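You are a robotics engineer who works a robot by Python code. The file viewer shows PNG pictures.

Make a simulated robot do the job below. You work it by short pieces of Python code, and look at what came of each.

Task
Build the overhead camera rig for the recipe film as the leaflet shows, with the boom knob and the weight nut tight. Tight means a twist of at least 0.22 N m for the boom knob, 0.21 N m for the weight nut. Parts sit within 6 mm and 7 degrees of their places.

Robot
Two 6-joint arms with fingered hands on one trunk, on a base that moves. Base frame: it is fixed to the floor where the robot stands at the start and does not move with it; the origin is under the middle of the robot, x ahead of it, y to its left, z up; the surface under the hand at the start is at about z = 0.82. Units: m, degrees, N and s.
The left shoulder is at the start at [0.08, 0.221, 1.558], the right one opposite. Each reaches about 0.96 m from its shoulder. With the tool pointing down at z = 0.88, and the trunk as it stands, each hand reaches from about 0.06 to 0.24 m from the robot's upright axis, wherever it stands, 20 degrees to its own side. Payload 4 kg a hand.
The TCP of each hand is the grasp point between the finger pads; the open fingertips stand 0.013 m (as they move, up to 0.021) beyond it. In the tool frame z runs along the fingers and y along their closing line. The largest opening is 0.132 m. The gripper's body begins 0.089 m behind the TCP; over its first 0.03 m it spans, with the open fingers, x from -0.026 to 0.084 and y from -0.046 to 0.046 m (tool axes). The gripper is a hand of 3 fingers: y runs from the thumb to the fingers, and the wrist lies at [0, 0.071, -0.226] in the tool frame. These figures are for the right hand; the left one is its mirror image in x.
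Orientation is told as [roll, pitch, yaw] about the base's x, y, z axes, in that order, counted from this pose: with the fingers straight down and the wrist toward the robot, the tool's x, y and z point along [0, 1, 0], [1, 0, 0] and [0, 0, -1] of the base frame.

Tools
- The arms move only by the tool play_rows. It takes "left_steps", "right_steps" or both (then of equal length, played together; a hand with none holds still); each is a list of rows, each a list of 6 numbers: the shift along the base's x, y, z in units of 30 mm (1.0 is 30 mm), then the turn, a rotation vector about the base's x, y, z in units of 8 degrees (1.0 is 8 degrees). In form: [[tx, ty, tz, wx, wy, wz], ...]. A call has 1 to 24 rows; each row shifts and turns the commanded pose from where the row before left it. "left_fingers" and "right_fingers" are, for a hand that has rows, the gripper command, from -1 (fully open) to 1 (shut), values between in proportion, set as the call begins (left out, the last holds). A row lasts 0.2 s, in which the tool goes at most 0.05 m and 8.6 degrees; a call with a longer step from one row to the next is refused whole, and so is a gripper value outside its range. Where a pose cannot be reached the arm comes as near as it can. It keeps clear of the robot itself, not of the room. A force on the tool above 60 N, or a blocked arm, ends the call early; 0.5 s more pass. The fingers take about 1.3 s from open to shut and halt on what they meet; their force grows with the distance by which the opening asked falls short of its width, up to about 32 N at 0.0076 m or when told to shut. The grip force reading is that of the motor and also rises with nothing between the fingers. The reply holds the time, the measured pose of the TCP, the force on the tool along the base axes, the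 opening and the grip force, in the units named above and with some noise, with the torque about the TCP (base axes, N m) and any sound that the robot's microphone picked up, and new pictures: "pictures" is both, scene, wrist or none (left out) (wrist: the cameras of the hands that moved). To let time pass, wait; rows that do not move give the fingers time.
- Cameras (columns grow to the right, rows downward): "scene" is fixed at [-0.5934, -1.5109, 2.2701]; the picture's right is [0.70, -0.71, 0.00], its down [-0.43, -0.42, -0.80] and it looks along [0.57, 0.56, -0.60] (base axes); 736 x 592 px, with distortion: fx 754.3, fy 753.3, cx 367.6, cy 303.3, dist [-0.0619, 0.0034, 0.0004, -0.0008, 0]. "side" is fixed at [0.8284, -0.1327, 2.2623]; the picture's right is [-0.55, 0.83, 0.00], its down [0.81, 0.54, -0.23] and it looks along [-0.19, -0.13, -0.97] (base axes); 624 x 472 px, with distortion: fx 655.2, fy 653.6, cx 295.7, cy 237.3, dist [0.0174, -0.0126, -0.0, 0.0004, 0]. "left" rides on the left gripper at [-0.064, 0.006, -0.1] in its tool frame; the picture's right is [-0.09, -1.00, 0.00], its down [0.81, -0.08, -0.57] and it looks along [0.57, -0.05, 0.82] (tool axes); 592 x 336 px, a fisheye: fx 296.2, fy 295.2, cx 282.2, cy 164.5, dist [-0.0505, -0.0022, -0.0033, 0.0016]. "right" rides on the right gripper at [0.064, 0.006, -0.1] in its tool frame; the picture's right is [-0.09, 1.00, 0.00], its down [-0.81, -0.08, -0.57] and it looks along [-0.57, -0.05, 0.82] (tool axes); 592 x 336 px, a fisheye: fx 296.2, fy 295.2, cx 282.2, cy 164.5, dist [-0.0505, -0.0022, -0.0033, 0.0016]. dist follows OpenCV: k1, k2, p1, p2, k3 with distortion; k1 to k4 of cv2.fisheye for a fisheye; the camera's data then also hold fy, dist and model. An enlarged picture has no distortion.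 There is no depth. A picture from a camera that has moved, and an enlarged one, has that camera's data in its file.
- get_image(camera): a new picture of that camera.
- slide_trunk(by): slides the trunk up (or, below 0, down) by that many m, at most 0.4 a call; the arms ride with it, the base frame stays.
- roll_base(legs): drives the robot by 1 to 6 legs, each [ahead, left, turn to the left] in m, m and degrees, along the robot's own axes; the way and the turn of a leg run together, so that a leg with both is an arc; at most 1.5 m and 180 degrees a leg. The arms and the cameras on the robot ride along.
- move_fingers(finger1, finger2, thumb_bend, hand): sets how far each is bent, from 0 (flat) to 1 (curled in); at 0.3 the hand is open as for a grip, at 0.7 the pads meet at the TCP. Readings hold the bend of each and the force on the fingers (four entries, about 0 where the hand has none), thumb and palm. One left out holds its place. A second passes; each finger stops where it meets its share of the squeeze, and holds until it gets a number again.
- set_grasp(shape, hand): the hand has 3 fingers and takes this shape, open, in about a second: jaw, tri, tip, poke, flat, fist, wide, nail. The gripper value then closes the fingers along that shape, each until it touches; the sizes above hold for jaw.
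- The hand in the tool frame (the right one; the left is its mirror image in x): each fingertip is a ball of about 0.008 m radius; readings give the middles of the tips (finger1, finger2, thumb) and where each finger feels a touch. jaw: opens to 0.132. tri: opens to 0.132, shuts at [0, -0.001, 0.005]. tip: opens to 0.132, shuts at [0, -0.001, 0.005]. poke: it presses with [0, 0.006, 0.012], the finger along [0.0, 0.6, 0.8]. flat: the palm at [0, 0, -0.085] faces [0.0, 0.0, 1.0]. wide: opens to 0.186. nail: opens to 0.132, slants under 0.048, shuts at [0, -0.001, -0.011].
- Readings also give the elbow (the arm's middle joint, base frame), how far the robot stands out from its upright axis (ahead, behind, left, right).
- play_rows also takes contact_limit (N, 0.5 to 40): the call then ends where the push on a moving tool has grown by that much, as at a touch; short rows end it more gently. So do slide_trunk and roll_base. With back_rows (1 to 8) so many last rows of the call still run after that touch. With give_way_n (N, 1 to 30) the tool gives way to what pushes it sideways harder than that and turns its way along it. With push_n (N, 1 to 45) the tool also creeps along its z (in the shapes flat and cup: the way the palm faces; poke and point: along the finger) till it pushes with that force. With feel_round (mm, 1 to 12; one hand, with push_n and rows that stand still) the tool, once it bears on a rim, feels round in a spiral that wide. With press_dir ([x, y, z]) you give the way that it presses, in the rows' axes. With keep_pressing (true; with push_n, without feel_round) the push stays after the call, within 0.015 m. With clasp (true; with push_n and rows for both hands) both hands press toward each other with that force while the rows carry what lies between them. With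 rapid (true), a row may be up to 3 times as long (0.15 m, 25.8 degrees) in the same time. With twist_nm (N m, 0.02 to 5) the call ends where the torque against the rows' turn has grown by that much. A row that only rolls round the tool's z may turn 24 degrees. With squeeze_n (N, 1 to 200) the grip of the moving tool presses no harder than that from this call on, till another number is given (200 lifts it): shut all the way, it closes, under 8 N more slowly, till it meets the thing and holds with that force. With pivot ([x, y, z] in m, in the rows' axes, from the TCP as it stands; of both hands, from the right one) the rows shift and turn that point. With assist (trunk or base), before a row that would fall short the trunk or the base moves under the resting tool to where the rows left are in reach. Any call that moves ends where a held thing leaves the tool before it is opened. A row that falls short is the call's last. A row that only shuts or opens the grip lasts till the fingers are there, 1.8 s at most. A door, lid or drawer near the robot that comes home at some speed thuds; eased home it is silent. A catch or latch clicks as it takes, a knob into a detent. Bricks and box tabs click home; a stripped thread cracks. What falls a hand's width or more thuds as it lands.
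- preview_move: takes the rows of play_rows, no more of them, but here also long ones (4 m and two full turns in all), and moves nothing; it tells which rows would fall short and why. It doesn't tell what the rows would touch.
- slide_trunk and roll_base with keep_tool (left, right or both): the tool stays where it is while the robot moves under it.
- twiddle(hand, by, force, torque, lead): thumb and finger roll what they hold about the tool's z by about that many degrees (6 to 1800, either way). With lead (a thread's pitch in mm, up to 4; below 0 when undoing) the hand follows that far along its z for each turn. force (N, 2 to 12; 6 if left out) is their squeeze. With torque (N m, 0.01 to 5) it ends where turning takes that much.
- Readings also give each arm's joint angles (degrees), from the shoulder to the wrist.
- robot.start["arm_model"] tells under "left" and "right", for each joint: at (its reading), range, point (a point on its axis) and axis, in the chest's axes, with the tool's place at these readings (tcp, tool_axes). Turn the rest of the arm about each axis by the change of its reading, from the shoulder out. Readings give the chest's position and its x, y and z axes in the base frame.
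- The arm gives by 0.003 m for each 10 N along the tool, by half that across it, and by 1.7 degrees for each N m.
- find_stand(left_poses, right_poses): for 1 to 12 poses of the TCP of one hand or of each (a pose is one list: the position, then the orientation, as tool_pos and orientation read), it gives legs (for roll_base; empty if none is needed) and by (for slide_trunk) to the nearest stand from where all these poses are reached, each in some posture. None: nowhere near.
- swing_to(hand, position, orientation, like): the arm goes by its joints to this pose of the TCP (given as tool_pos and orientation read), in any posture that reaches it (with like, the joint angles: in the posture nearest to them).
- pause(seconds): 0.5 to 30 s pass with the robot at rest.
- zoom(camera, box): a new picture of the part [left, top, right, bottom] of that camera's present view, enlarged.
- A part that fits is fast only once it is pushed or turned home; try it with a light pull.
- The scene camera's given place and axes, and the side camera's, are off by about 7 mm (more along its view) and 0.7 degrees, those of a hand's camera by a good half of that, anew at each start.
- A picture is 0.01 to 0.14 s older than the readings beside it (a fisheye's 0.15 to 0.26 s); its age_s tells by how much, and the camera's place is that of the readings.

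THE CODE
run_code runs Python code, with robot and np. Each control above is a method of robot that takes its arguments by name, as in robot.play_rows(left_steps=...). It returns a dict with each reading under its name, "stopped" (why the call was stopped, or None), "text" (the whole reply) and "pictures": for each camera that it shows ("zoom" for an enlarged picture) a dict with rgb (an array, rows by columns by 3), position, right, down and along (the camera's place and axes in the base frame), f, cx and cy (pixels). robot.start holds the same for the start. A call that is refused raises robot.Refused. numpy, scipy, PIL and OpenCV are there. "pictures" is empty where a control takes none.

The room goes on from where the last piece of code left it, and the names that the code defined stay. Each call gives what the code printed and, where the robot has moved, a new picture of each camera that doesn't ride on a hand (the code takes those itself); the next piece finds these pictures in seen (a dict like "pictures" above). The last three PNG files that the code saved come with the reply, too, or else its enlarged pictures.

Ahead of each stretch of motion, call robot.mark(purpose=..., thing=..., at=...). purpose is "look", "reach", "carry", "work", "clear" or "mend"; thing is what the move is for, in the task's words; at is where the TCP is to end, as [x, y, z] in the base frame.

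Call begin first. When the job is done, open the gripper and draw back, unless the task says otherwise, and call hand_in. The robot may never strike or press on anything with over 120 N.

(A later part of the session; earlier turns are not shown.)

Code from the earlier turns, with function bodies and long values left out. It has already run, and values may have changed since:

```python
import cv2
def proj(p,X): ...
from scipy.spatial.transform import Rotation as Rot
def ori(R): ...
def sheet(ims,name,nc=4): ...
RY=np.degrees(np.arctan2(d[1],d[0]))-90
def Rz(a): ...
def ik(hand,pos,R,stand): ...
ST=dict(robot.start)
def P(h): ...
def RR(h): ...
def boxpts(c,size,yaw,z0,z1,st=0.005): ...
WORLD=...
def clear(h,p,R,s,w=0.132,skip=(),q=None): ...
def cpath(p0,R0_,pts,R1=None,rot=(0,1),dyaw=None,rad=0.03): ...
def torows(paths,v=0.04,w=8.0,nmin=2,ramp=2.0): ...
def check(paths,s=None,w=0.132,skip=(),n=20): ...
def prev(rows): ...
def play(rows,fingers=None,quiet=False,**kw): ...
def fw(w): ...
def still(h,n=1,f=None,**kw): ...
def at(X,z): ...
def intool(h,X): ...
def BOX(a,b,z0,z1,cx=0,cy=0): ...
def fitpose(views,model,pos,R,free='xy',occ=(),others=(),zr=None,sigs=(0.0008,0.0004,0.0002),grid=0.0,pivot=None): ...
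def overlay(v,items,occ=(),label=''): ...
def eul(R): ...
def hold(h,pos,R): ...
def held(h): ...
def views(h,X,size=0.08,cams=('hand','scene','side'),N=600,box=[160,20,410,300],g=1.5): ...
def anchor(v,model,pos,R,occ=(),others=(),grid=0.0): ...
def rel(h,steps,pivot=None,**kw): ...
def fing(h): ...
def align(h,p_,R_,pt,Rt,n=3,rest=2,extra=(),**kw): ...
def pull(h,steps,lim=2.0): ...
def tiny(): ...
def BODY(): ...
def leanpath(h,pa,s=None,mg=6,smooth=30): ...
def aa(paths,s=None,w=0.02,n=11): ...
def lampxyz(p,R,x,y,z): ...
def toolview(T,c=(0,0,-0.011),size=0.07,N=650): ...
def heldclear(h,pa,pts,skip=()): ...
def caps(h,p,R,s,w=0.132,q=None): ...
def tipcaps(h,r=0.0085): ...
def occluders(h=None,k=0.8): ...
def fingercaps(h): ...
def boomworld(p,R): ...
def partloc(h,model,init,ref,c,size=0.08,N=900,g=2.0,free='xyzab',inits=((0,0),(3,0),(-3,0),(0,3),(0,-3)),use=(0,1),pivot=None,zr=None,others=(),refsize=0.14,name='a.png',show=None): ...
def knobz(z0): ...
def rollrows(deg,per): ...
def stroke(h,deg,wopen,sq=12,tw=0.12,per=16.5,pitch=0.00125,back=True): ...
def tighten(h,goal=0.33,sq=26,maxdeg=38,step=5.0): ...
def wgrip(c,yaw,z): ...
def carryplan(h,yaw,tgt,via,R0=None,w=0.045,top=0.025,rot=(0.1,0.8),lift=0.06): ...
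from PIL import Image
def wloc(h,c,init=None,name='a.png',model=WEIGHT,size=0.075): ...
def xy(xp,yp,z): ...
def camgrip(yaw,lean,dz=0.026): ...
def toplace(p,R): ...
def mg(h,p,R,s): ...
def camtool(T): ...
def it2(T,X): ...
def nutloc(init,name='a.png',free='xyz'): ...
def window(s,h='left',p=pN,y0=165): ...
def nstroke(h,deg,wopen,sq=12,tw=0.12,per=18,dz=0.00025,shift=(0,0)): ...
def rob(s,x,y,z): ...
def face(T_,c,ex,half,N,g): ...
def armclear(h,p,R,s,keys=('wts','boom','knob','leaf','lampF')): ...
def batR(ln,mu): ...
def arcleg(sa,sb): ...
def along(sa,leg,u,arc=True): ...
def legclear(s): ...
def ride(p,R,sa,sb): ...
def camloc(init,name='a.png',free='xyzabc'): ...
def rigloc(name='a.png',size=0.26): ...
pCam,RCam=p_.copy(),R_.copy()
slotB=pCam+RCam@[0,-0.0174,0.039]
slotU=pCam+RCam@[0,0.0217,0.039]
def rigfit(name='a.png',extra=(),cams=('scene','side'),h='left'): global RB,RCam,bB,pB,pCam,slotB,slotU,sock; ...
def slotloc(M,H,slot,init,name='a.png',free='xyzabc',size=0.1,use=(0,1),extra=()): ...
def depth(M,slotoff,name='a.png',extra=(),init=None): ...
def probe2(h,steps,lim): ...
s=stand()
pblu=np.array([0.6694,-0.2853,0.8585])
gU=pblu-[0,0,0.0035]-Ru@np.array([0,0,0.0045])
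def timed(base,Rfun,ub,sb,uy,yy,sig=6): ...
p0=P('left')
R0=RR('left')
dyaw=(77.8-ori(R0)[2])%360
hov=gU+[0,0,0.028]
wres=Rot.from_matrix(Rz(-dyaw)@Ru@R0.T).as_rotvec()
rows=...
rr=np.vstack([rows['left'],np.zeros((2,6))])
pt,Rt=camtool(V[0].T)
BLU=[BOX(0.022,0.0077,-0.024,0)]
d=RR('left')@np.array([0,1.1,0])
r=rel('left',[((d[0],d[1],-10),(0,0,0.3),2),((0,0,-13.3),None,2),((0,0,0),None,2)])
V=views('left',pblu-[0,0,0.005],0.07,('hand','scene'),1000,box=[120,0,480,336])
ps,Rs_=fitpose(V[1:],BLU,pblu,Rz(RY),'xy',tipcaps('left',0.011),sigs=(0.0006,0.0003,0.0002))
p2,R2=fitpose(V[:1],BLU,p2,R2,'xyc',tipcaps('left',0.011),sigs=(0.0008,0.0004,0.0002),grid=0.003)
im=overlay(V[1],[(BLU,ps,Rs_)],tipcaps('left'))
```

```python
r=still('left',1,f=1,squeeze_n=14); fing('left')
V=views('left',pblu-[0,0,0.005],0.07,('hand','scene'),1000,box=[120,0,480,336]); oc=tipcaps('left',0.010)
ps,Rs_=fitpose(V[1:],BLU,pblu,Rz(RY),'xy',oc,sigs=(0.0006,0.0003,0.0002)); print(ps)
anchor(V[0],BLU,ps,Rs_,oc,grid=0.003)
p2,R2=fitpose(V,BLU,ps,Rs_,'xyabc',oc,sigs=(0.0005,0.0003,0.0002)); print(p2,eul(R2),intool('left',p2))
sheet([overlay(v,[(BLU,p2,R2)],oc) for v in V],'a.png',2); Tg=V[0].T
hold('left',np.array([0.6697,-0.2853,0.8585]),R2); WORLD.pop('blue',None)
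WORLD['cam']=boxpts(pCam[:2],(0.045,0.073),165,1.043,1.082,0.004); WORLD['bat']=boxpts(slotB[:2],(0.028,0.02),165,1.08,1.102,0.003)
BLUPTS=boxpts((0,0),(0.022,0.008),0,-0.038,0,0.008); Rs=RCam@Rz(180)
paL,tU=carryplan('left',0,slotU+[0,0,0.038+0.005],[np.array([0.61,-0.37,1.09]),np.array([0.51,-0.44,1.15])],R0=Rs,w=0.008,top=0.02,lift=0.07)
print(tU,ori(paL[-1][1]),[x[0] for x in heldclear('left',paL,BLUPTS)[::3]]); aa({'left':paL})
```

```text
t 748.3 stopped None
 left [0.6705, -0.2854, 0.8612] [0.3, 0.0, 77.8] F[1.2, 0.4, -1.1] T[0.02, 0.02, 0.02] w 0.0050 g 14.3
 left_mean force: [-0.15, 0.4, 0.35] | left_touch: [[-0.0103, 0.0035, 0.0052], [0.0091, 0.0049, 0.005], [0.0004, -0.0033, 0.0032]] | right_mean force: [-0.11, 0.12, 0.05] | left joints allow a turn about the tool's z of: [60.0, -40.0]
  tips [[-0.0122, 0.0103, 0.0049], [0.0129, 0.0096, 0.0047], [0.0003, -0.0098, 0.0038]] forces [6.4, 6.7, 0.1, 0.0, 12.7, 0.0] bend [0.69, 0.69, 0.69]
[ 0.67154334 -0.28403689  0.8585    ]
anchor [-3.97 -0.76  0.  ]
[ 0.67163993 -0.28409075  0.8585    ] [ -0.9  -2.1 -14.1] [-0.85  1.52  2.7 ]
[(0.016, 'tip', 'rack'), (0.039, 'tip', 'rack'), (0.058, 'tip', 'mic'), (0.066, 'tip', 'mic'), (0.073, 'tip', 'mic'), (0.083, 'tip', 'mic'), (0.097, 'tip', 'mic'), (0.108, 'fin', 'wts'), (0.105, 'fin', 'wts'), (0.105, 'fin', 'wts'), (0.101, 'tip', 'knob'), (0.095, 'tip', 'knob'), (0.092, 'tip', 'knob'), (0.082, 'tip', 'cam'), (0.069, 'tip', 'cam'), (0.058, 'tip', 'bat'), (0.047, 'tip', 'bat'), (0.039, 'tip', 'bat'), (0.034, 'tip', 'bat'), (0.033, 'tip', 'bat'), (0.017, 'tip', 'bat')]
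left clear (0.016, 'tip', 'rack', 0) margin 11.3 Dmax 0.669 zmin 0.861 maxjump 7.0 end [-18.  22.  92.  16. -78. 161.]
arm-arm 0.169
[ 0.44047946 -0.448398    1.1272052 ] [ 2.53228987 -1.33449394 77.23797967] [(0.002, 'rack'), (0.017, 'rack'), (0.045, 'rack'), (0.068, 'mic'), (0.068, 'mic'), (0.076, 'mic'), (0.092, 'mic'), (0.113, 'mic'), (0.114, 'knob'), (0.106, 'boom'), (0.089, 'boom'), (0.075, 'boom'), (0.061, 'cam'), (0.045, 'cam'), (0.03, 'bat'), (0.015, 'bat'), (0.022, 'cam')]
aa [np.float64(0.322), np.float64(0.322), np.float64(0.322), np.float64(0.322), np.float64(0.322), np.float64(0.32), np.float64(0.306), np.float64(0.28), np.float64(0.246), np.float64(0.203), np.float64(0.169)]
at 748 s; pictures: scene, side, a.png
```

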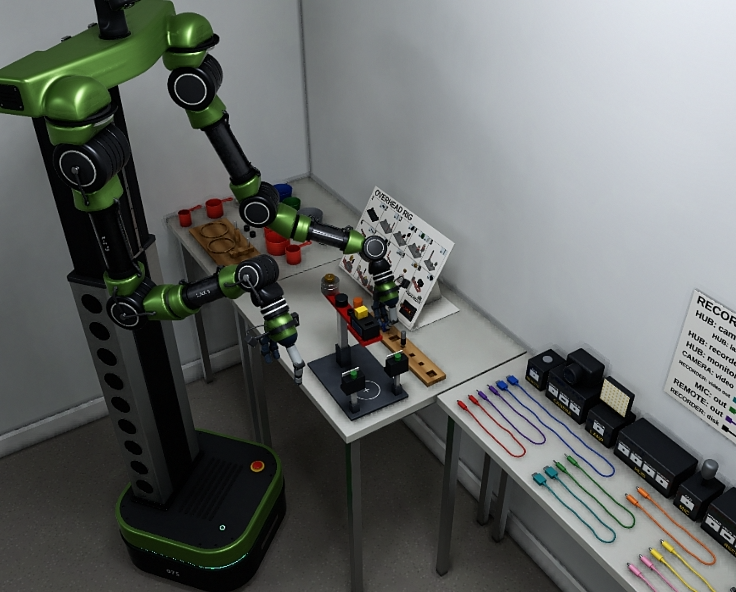

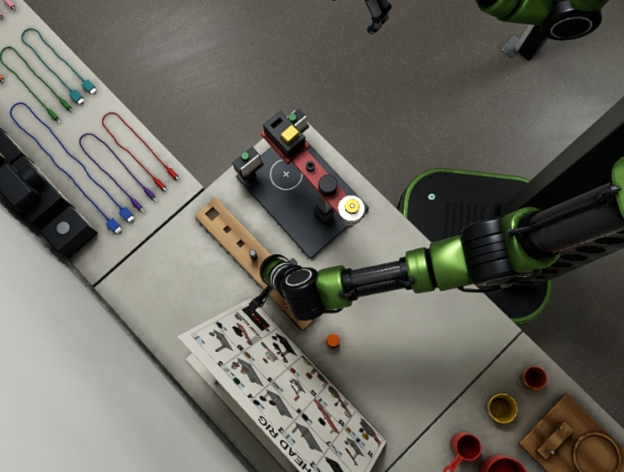

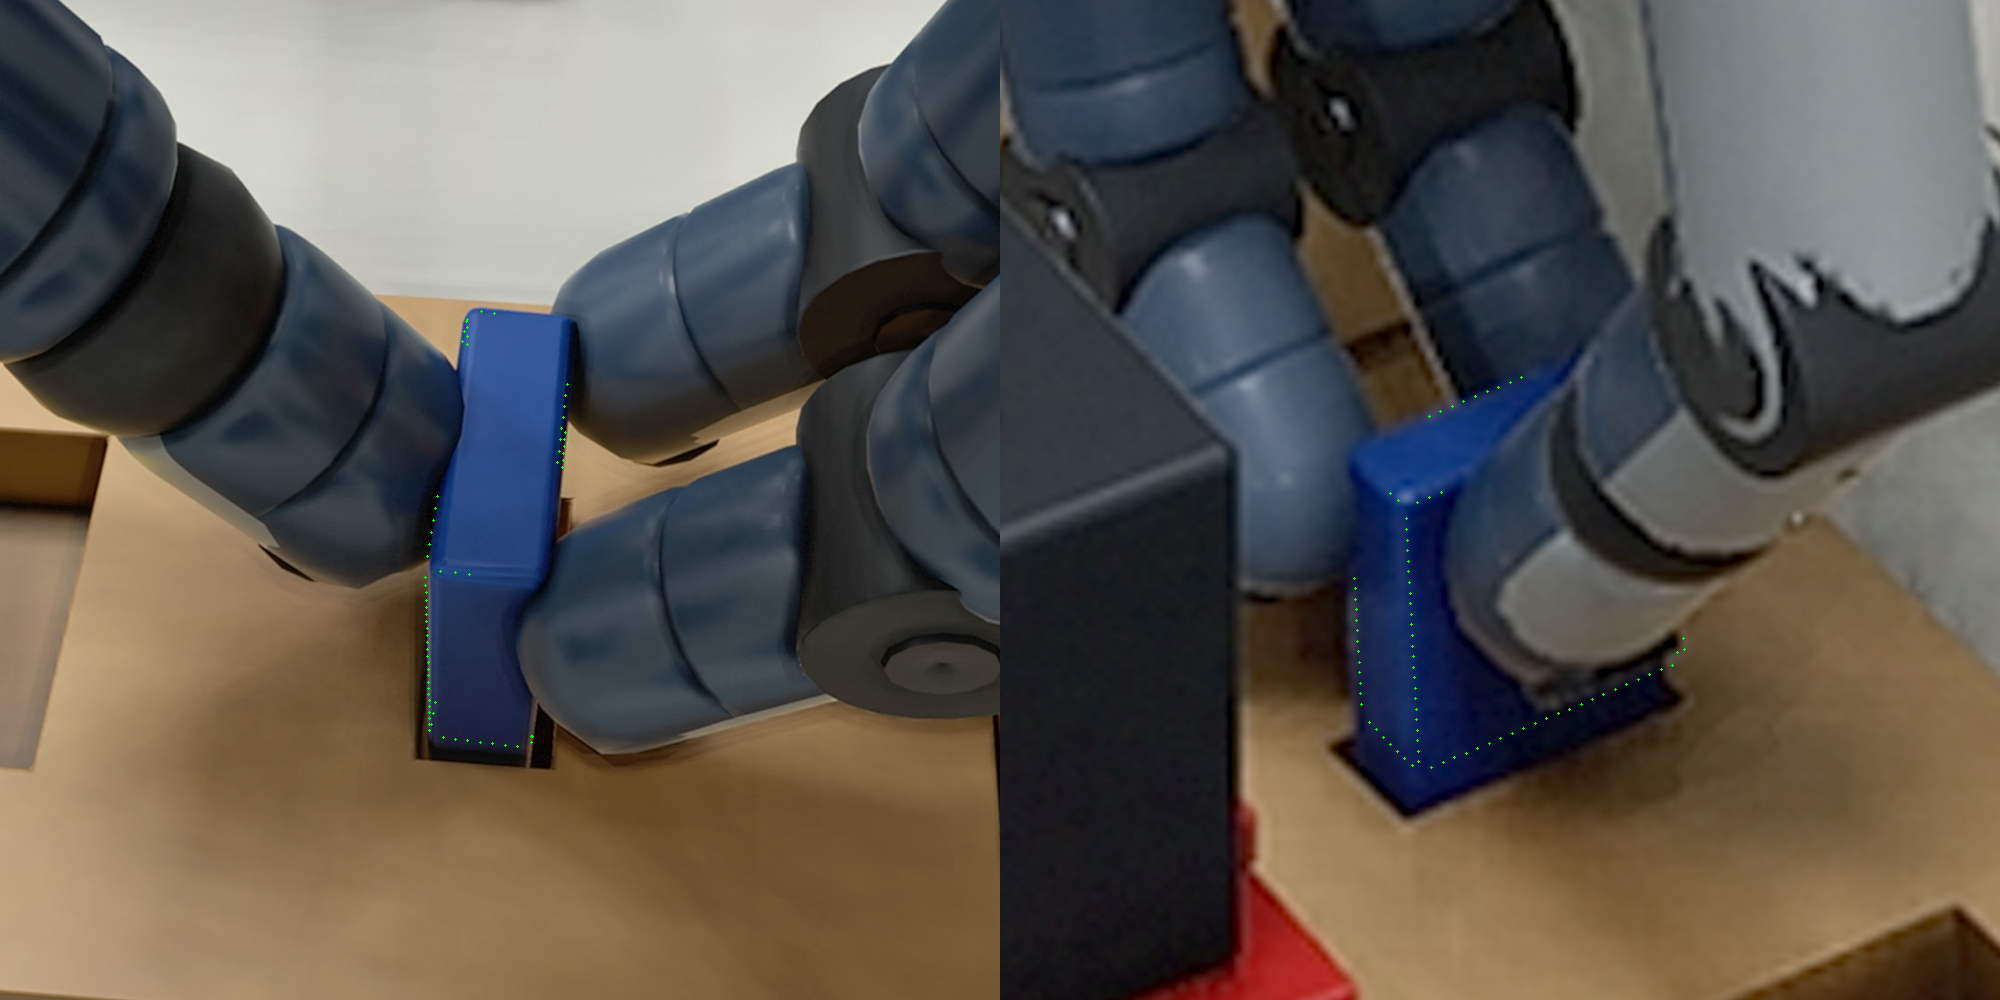

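```python
hold('left',np.array([0.6697,-0.2850,0.8590]),Rot.from_euler('xyz',[-1.3,0,-12.5],degrees=True).as_matrix())
paL,tU=carryplan('left',0,slotU+[0,0,0.038+0.005],[np.array([0.61,-0.38,1.09]),np.array([0.51,-0.455,1.15])],R0=Rs,w=0.008,top=0.02,lift=0.07)
robot.mark(purpose='carry',thing='blue card',at=(tU-[0,0,0.023]).tolist())
rows=torows({'left':paL},0.036,8)
r=play({'left':np.vstack([rows['left'],np.zeros((3,6))])}); fing('left')
BLU=[BOX(0.022,0.0077,-0.0378,0)]; bat=([BOX(0.0276,0.0194,-0.02,0)],pCam+RCam@[0,-0.0174,0.059],RCam)
p_,R_,W=slotloc(BLU,0.0378,slotU,held('left'),extra=[bat])
```

```text
[(0.016, 'tip', 'rack'), (0.039, 'tip', 'rack'), (0.058, 'tip', 'mic'), (0.065, 'tip', 'mic'), (0.072, 'tip', 'mic'), (0.082, 'tip', 'mic'), (0.096, 'tip', 'mic'), (0.11, 'fin', 'wts'), (0.108, 'fin', 'wts'), (0.108, 'fin', 'wts'), (0.104, 'tip', 'knob'), (0.1, 'tip', 'knob'), (0.096, 'tip', 'boom'), (0.083, 'tip', 'cam'), (0.071, 'tip', 'cam'), (0.061, 'tip', 'bat'), (0.051, 'tip', 'bat'), (0.041, 'tip', 'bat'), (0.035, 'tip', 'bat'), (0.034, 'tip', 'bat'), (0.017, 'tip', 'bat')]
left clear (0.016, 'tip', 'rack', 0) margin 13.1 Dmax 0.669 zmin 0.861 maxjump 7.0 end [-19.  22.  92.  15. -78. 159.]
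arm-arm 0.163
t 752.0 stopped None
 left [0.4387, -0.4485, 1.1275] [0.4, -1.8, 76.0] F[0.4, -0.9, -0.3] T[0.0, 0.03, 0.0] w 0.0049 g 14.0
 left_mean force: [0.28, -0.49, -0.11] | left_touch: [[-0.0119, 0.0037, 0.0038], [0.0101, 0.0048, 0.0047], [0.0001, -0.0041, 0.0036]] | right_mean force: [-0.31, -0.19, -0.21] | left joints allow a turn about the tool's z of: [80.0, -10.0]
  tips [[-0.0126, 0.0087, 0.0056], [0.0129, 0.0096, 0.0047], [0.0003, -0.0098, 0.0038]] forces [6.4, 6.4, 0.0, 0.0, 12.6, 0.1] bend [0.69, 0.69, 0.69]
anchor [-0.35  1.39  0.  ]
top [ 0.77  0.26 44.79] bottom [ 1.05 -1.2   7.02] rot [-2.21 -0.5  -3.28] in tool [-1.74  0.44  1.17]
at 752 s; pictures: scene, side, a.png
```

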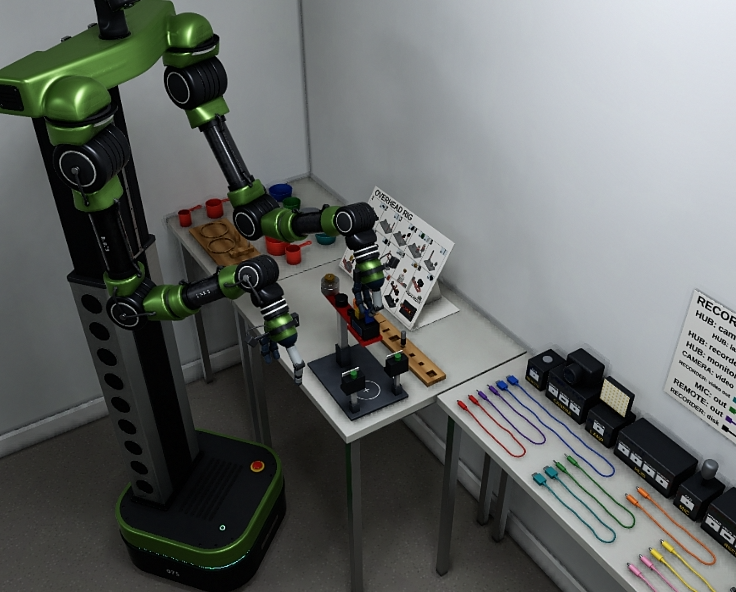

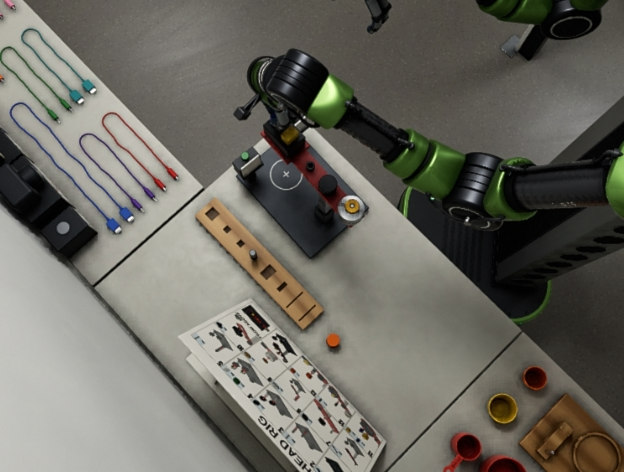

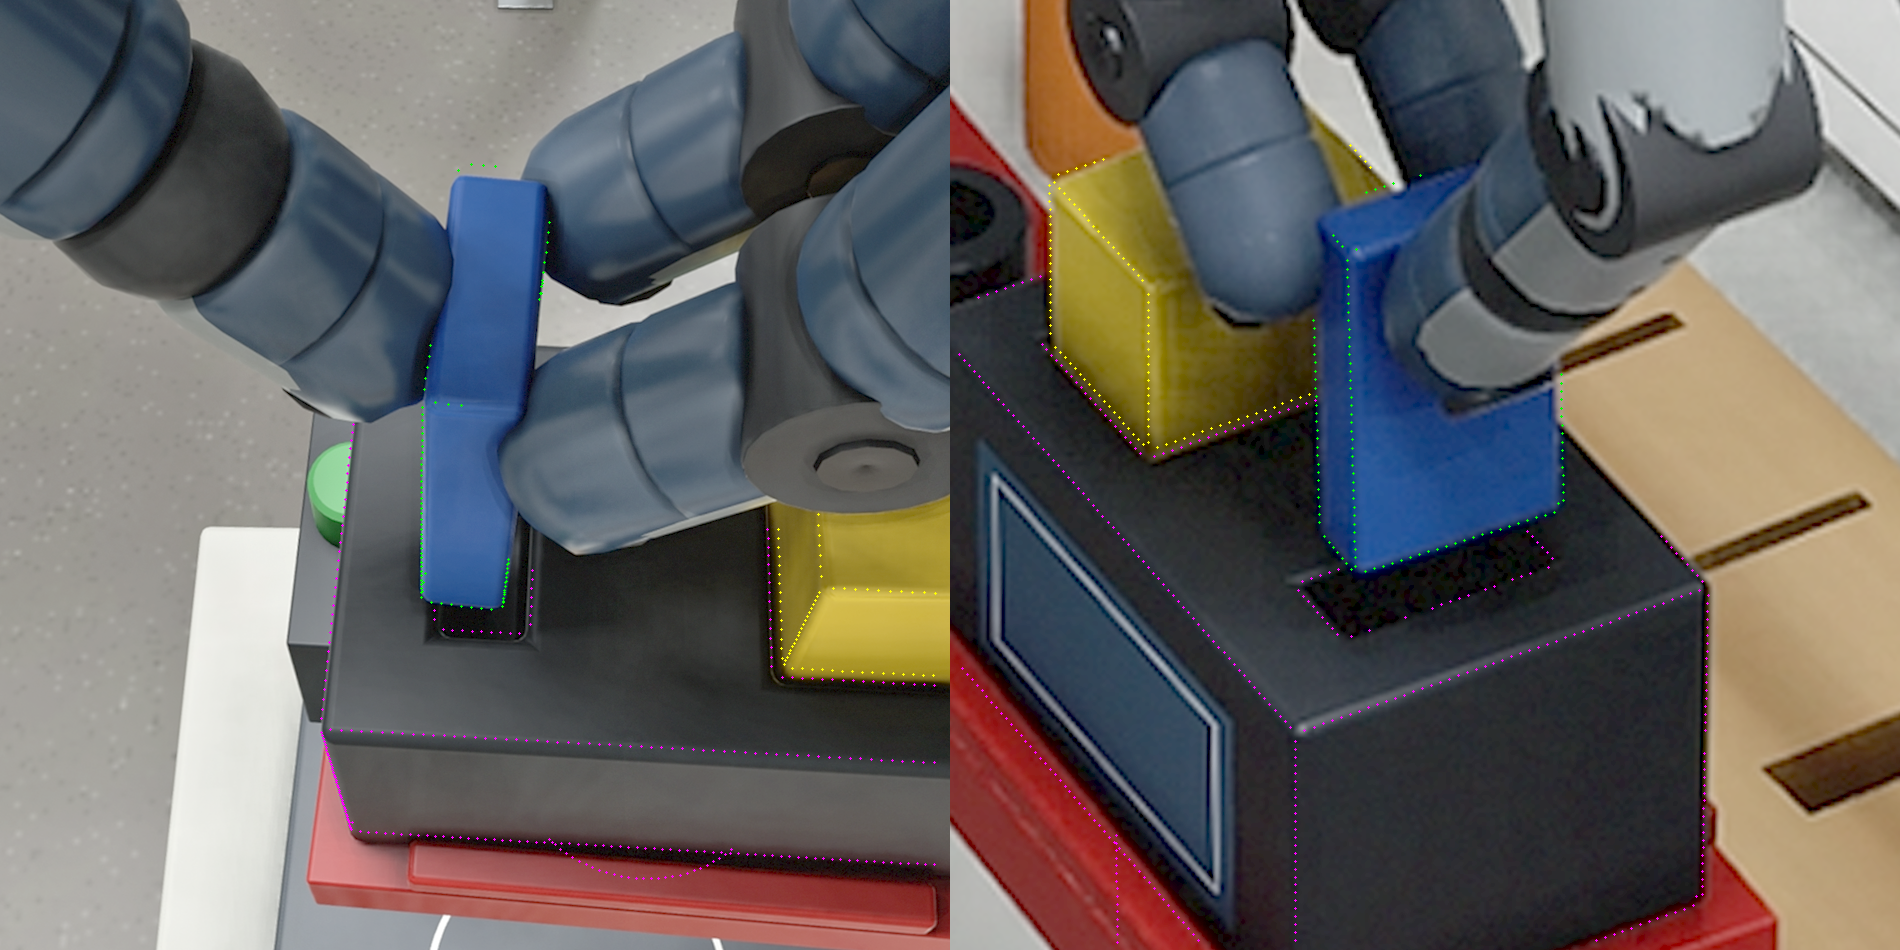

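```python
print(p_,R_, slotU, slotB)
tiny()
```

```text
[ 0.44049625 -0.44845953  1.12632846] [[ 0.95137597  0.30799743  0.00462131]
 [-0.30798153  0.95084088  0.03238835]
 [ 0.0055814  -0.03223678  0.99946468]] [ 0.43959222 -0.44820647  1.08153759] [ 0.44949217 -0.41038133  1.08178116]
at 752 s; pictures: t.png
```

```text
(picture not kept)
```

```python
robot.mark(purpose='carry',thing='blue card into the camera',at=[0.4396,-0.4482,1.102])
Rs=RCam@Rz(180); bot=p_+R_@np.array([0,0,-0.0378])
r=align('left',bot,R_,slotU+[0,0,0.003],Rs,n=2,rest=3)
p_,R_,W=slotloc(BLU,0.0378,slotU,(slotU+[0,0,0.0408],Rs),extra=[bat])
```

```text
t 753.9 stopped None
 left [0.439, -0.4482, 1.1231] [0.9, -3.7, 79.1] F[-0.5, -0.5, -0.2] T[0.02, 0.0, 0.01] w 0.0049 g 14.4
 left_mean force: [-0.19, 0.21, -0.21] | left_touch: [[-0.0108, 0.004, 0.0043], [0.0109, 0.0048, 0.005], [-0.0002, -0.0038, 0.0047]] | right_mean force: [0.03, 0.1, 0.22] | left joints allow a turn about the tool's z of: [80.0, -10.0]
anchor [1.05 0.65 0.  ]
top [ 1.62 -0.15 40.98] bottom [-0.37 -0.37  3.23] rot [-0.33  3.01 -0.14] in tool [-2.34 -0.46  0.53]
at 754 s; pictures: scene, side, a.png
```

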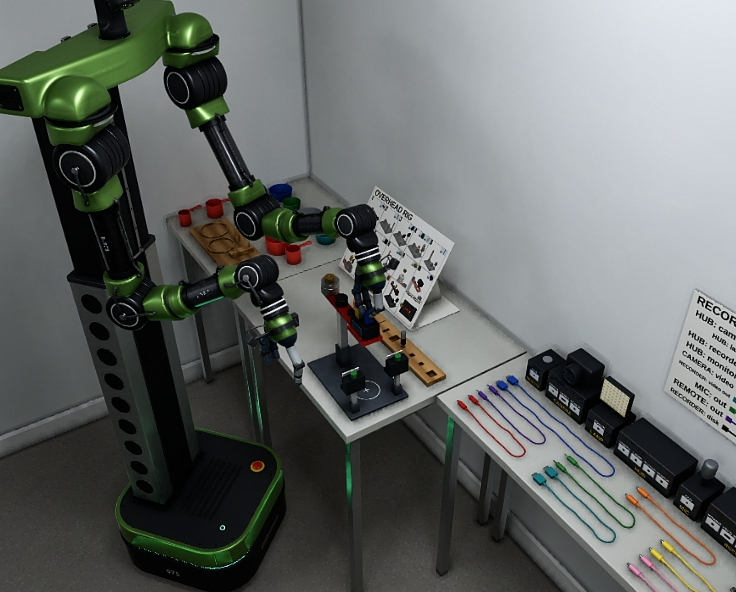

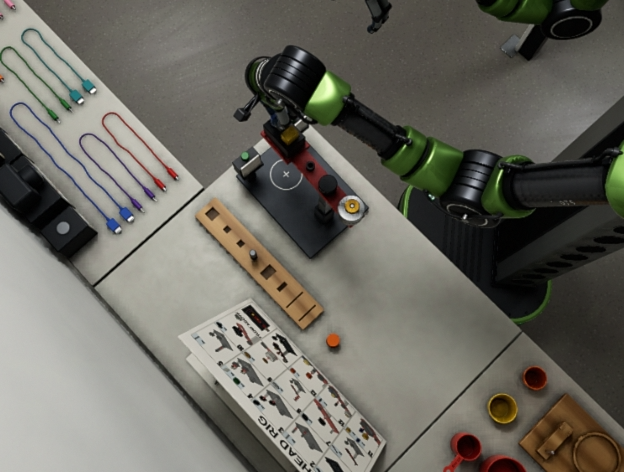

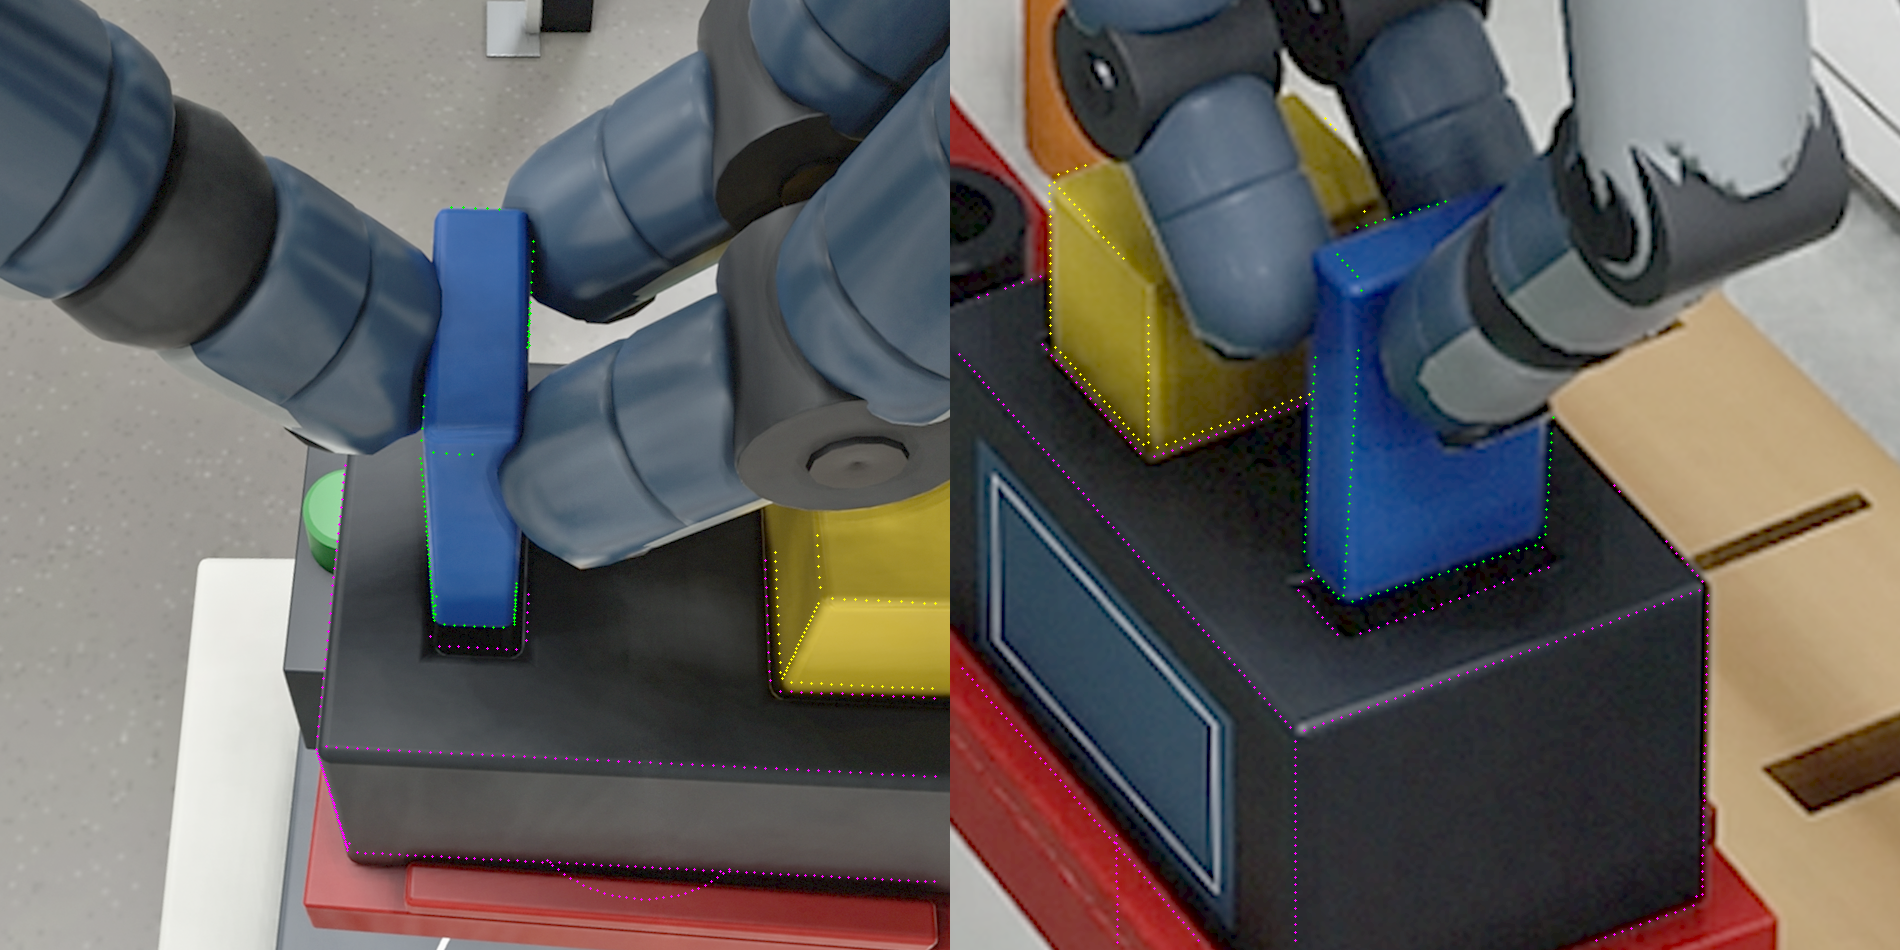

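```python
robot.mark(purpose='work',thing='press the blue card into the camera',at=[0.4395,-0.448,1.100])
d=Rs@np.array([0.3,0.3,0])
r=rel('left',[((d[0],d[1],-2),None,1),((0,0,-12),None,4),((0,0,0),None,2)],contact_limit=3,squeeze_n=17)
c=slotU+[0,0,0.012]; W=views('left',c,0.09,('hand','scene'),950,box=[80,0,500,336],g=2.0)
sheet([v.img for v in W] if hasattr(W[0],'img') else [overlay(v,[]) for v in W],'a.png',2)
```

```text
t 755.6 stopped stopped in row 6 (left hand): the force on the tool changed by as much as was asked; the commanded pose now lies on the row's line, as far along as the tool got
 left [0.4395, -0.4496, 1.1135] [1.0, -3.8, 79.1] F[-0.2, 1.1, -0.7] T[-0.03, 0.02, 0.0] w 0.0038 g 14.9
 left_touch: [[-0.0112, 0.0039, 0.0048], [0.0099, 0.0042, 0.005], [-0.0003, -0.0042, 0.0043]] | left joints allow a turn about the tool's z of: [80.0, -10.0] | stopped in row 6 (left hand): the force on the tool changed by as much as was asked; the commanded pose now lies on the row's line, as far along as the tool got
at 756 s; pictures: scene, side, a.png
```

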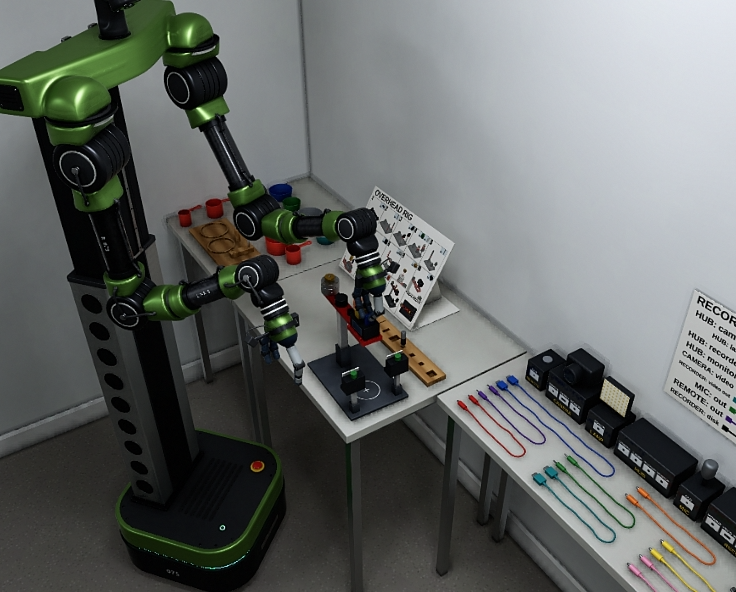

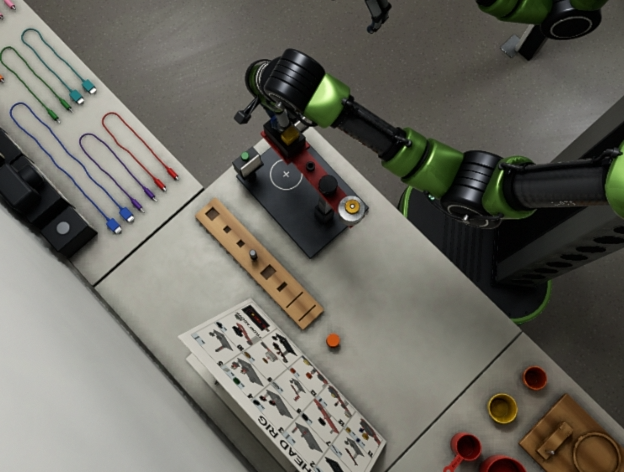

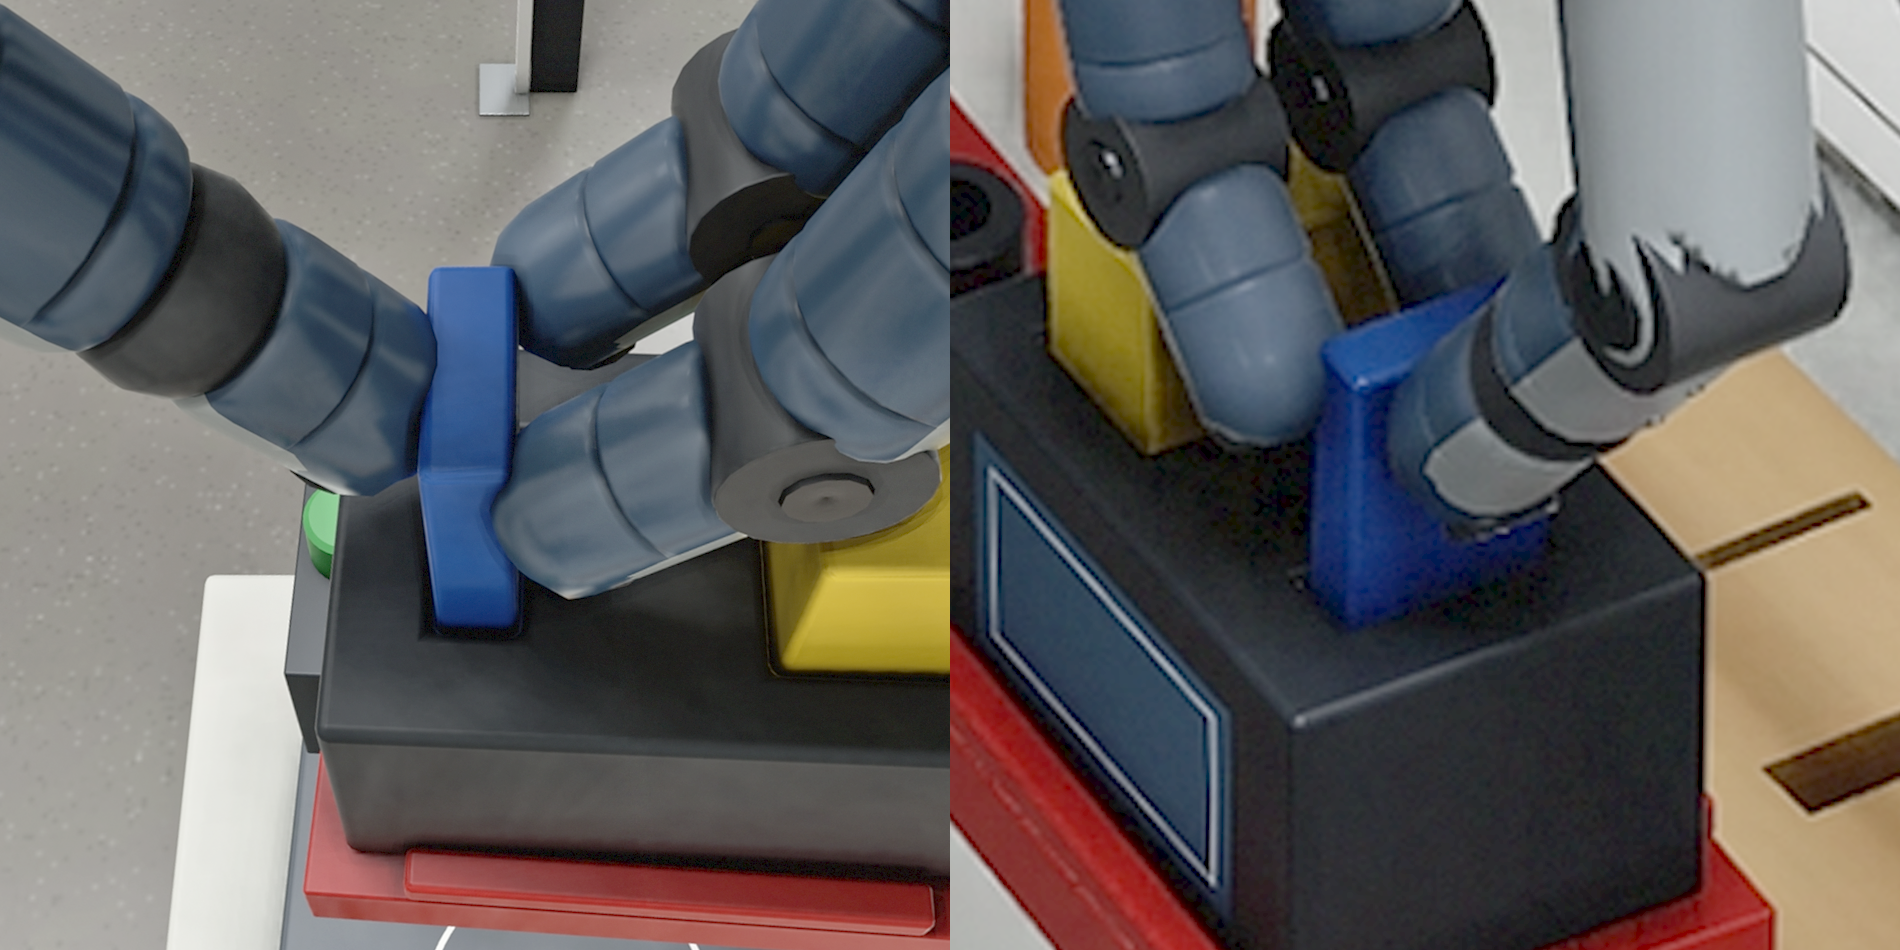

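```python
probe2('left',[-3,-3,-3,-3,-2.5,-2.5],7.0)
print(ST['left_touch'], [k for k in ST if 'left' in k])
p_,R_,W=depth([BOX(0.022,0.0077,-0.016,0)],0.0217,extra=[bat],init=at(slotU,P('left')[2]-0.0015))
```

```text
dz -3 z 1.1133 F [0.17 0.11 1.23] T [0.04, 0.0, 0.03] g 11.4 touch z [0.0041, 0.0047, 0.0037]  []
dz -3 z 1.1092 F [-0.26  0.05  2.12] T [0.03, -0.05, -0.01] g 17.0 touch z [0.0038, 0.0041, 0.004]  []
dz -3 z 1.1079 F [0.19 0.77 4.22] T [0.01, -0.01, -0.01] g 16.7 touch z [0.0047, 0.0036, 0.0048]  []
dz -3 z 1.1061 F [0.52 0.61 6.93] T [0.03, -0.01, 0.0] g 17.7 touch z [0.0033, 0.0039, 0.004]  []
dz -2.5 z 1.1031 F [ 0.34 -0.54  7.97] T [-0.01, -0.05, 0.04] g 17.0 touch z [0.0042, 0.0043, 0.005]  ['heard: snap']
[[-0.0114, 0.0033, 0.0042], [0.0095, 0.0048, 0.0043], [-0.0004, -0.0045, 0.005]] ['left_tool_pos', 'left_orientation', 'left_force', 'left_ft_torque', 'left_grip_width', 'left_grip_force', 'left_shape', 'left_bend', 'left_finger forces', 'left_fingertips', 'left_joint angles', 'left_elbow', 'trunk travel left (down, up)', "left joints allow a turn about the tool's z of", 'left_mean force', 'left_touch', 'stopped in row 3 (left hand)', 'stopped in row 8 (left hand)', 'stopped in row 13 (left hand)', 'stopped in row 5 (left hand)', 'stopped in row 9 (left hand)', 'stopped in row 11 (left hand)', 'stopped in row 21 (left hand)', 'stopped in row 10 (left hand)', 'stopped in row 14 (left hand)', 'stopped in row 6 (left hand)', 'stopped in row 16 (left hand)', 'stopped in row 4 (left hand)']
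anchor [-1.33  0.08  0.  ]
camera moved [ 0.21  0.   -0.35] part top over the camera [ 0.36  0.88 21.06] in tool [-0.47  0.63  0.89]
at 760 s; pictures: scene, side, a.png
```

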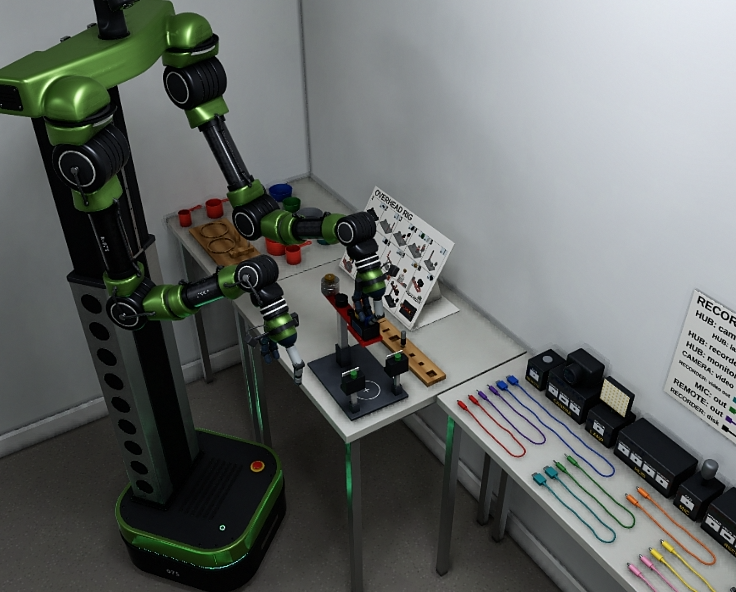

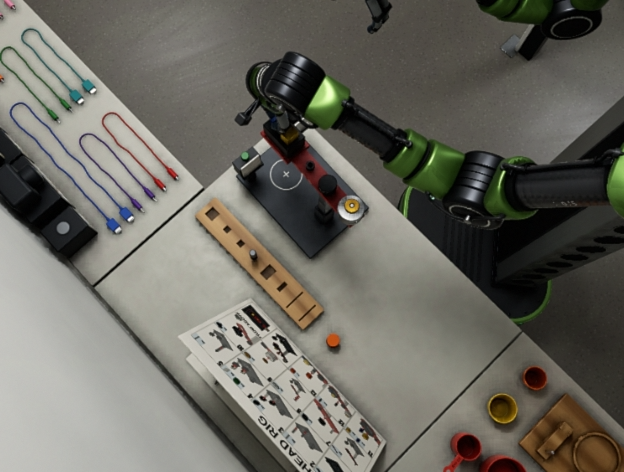

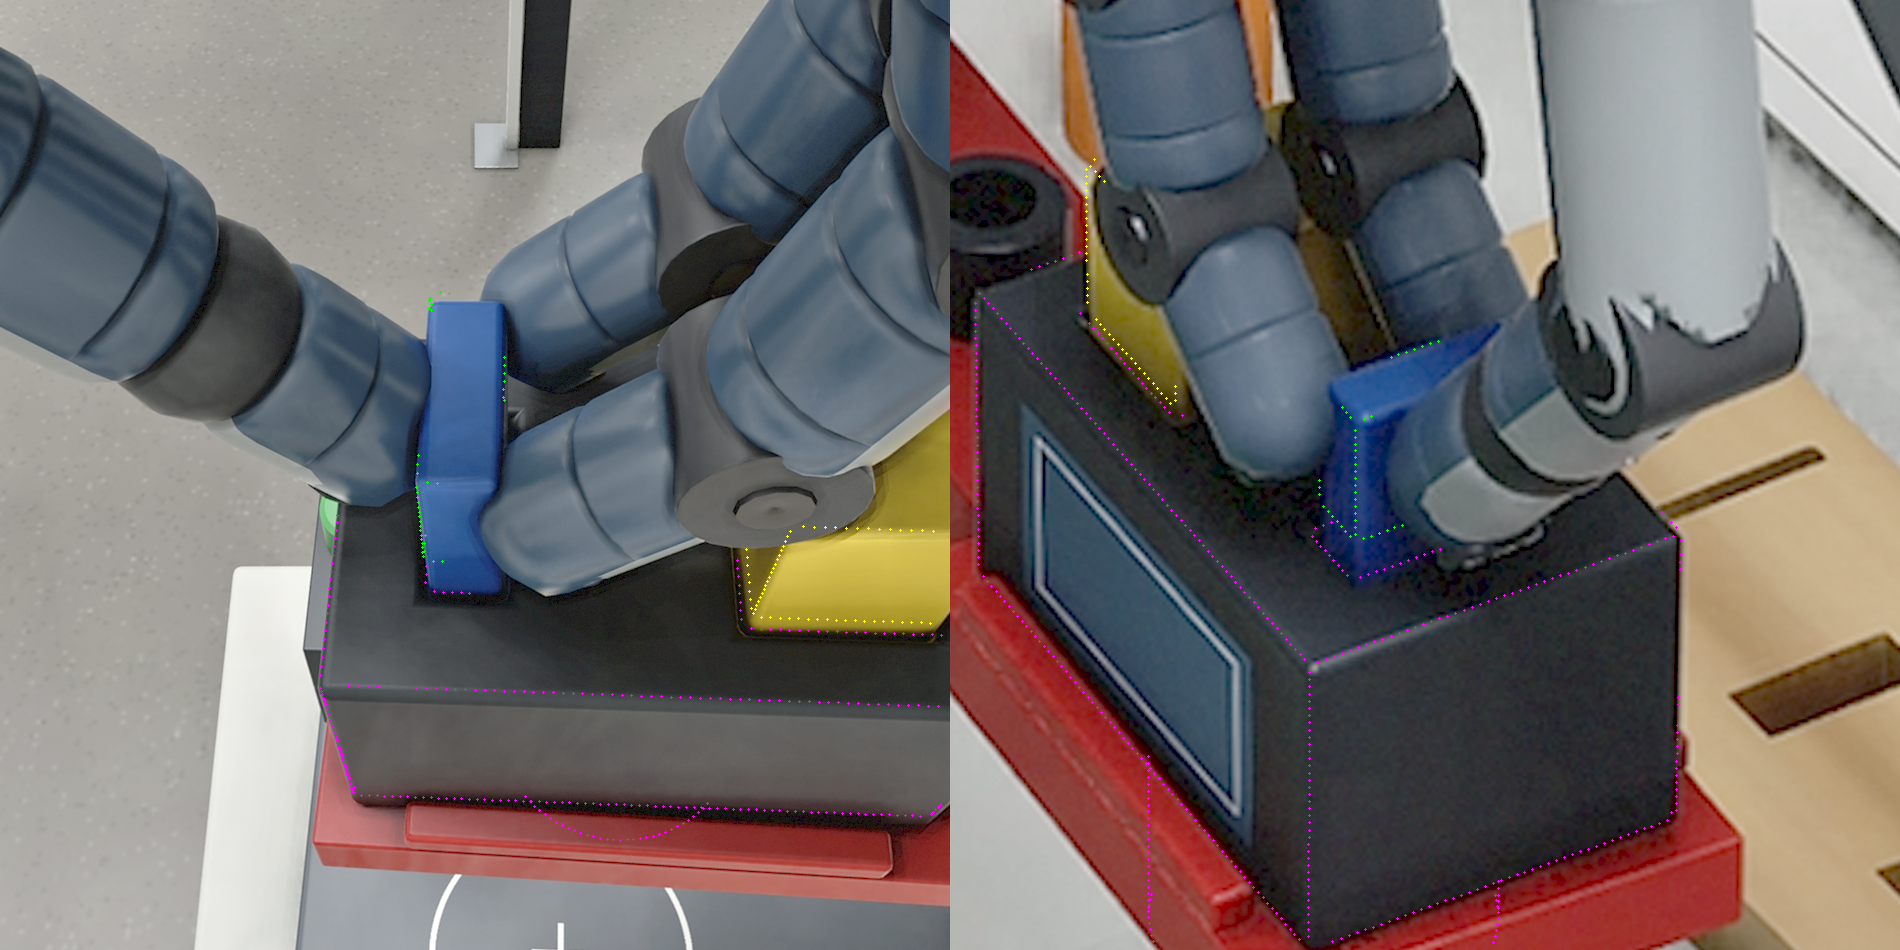

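```python
probe2('left',[-2],11)
p1,R1,W=depth([BOX(0.022,0.0077,-0.016,0)],0.0217,extra=[bat],init=p_.copy(),name='b.png')
pull('left',[7,2,1.2,1,1,1],1.1)
p2,R2,W=depth([BOX(0.022,0.0077,-0.016,0)],0.0217,extra=[bat],init=p_+[0,0,0.001])
```

```text
dz -2 z 1.1016 F [ 0.08 -0.21  7.06] T [0.0, -0.02, 0.0] g 17.6 touch z [0.0042, 0.0039, 0.0041]  []
anchor [1.28 0.19 0.  ]
camera moved [ 0.16  0.   -0.83] part top over the camera [ 0.3   0.6  19.38] in tool [-1.59  1.08  1.56]
dz 7 z 1.1036 F [ 0.44  1.51 -2.85] g 17.2 
anchor [0.39 1.7  0.  ]
camera moved [-0.65  0.    1.94] part top over the camera [-0.4   0.98 20.3 ] in tool [-0.44 -1.63 -0.29]
at 762 s; pictures: scene, side, b.png, a.png
```

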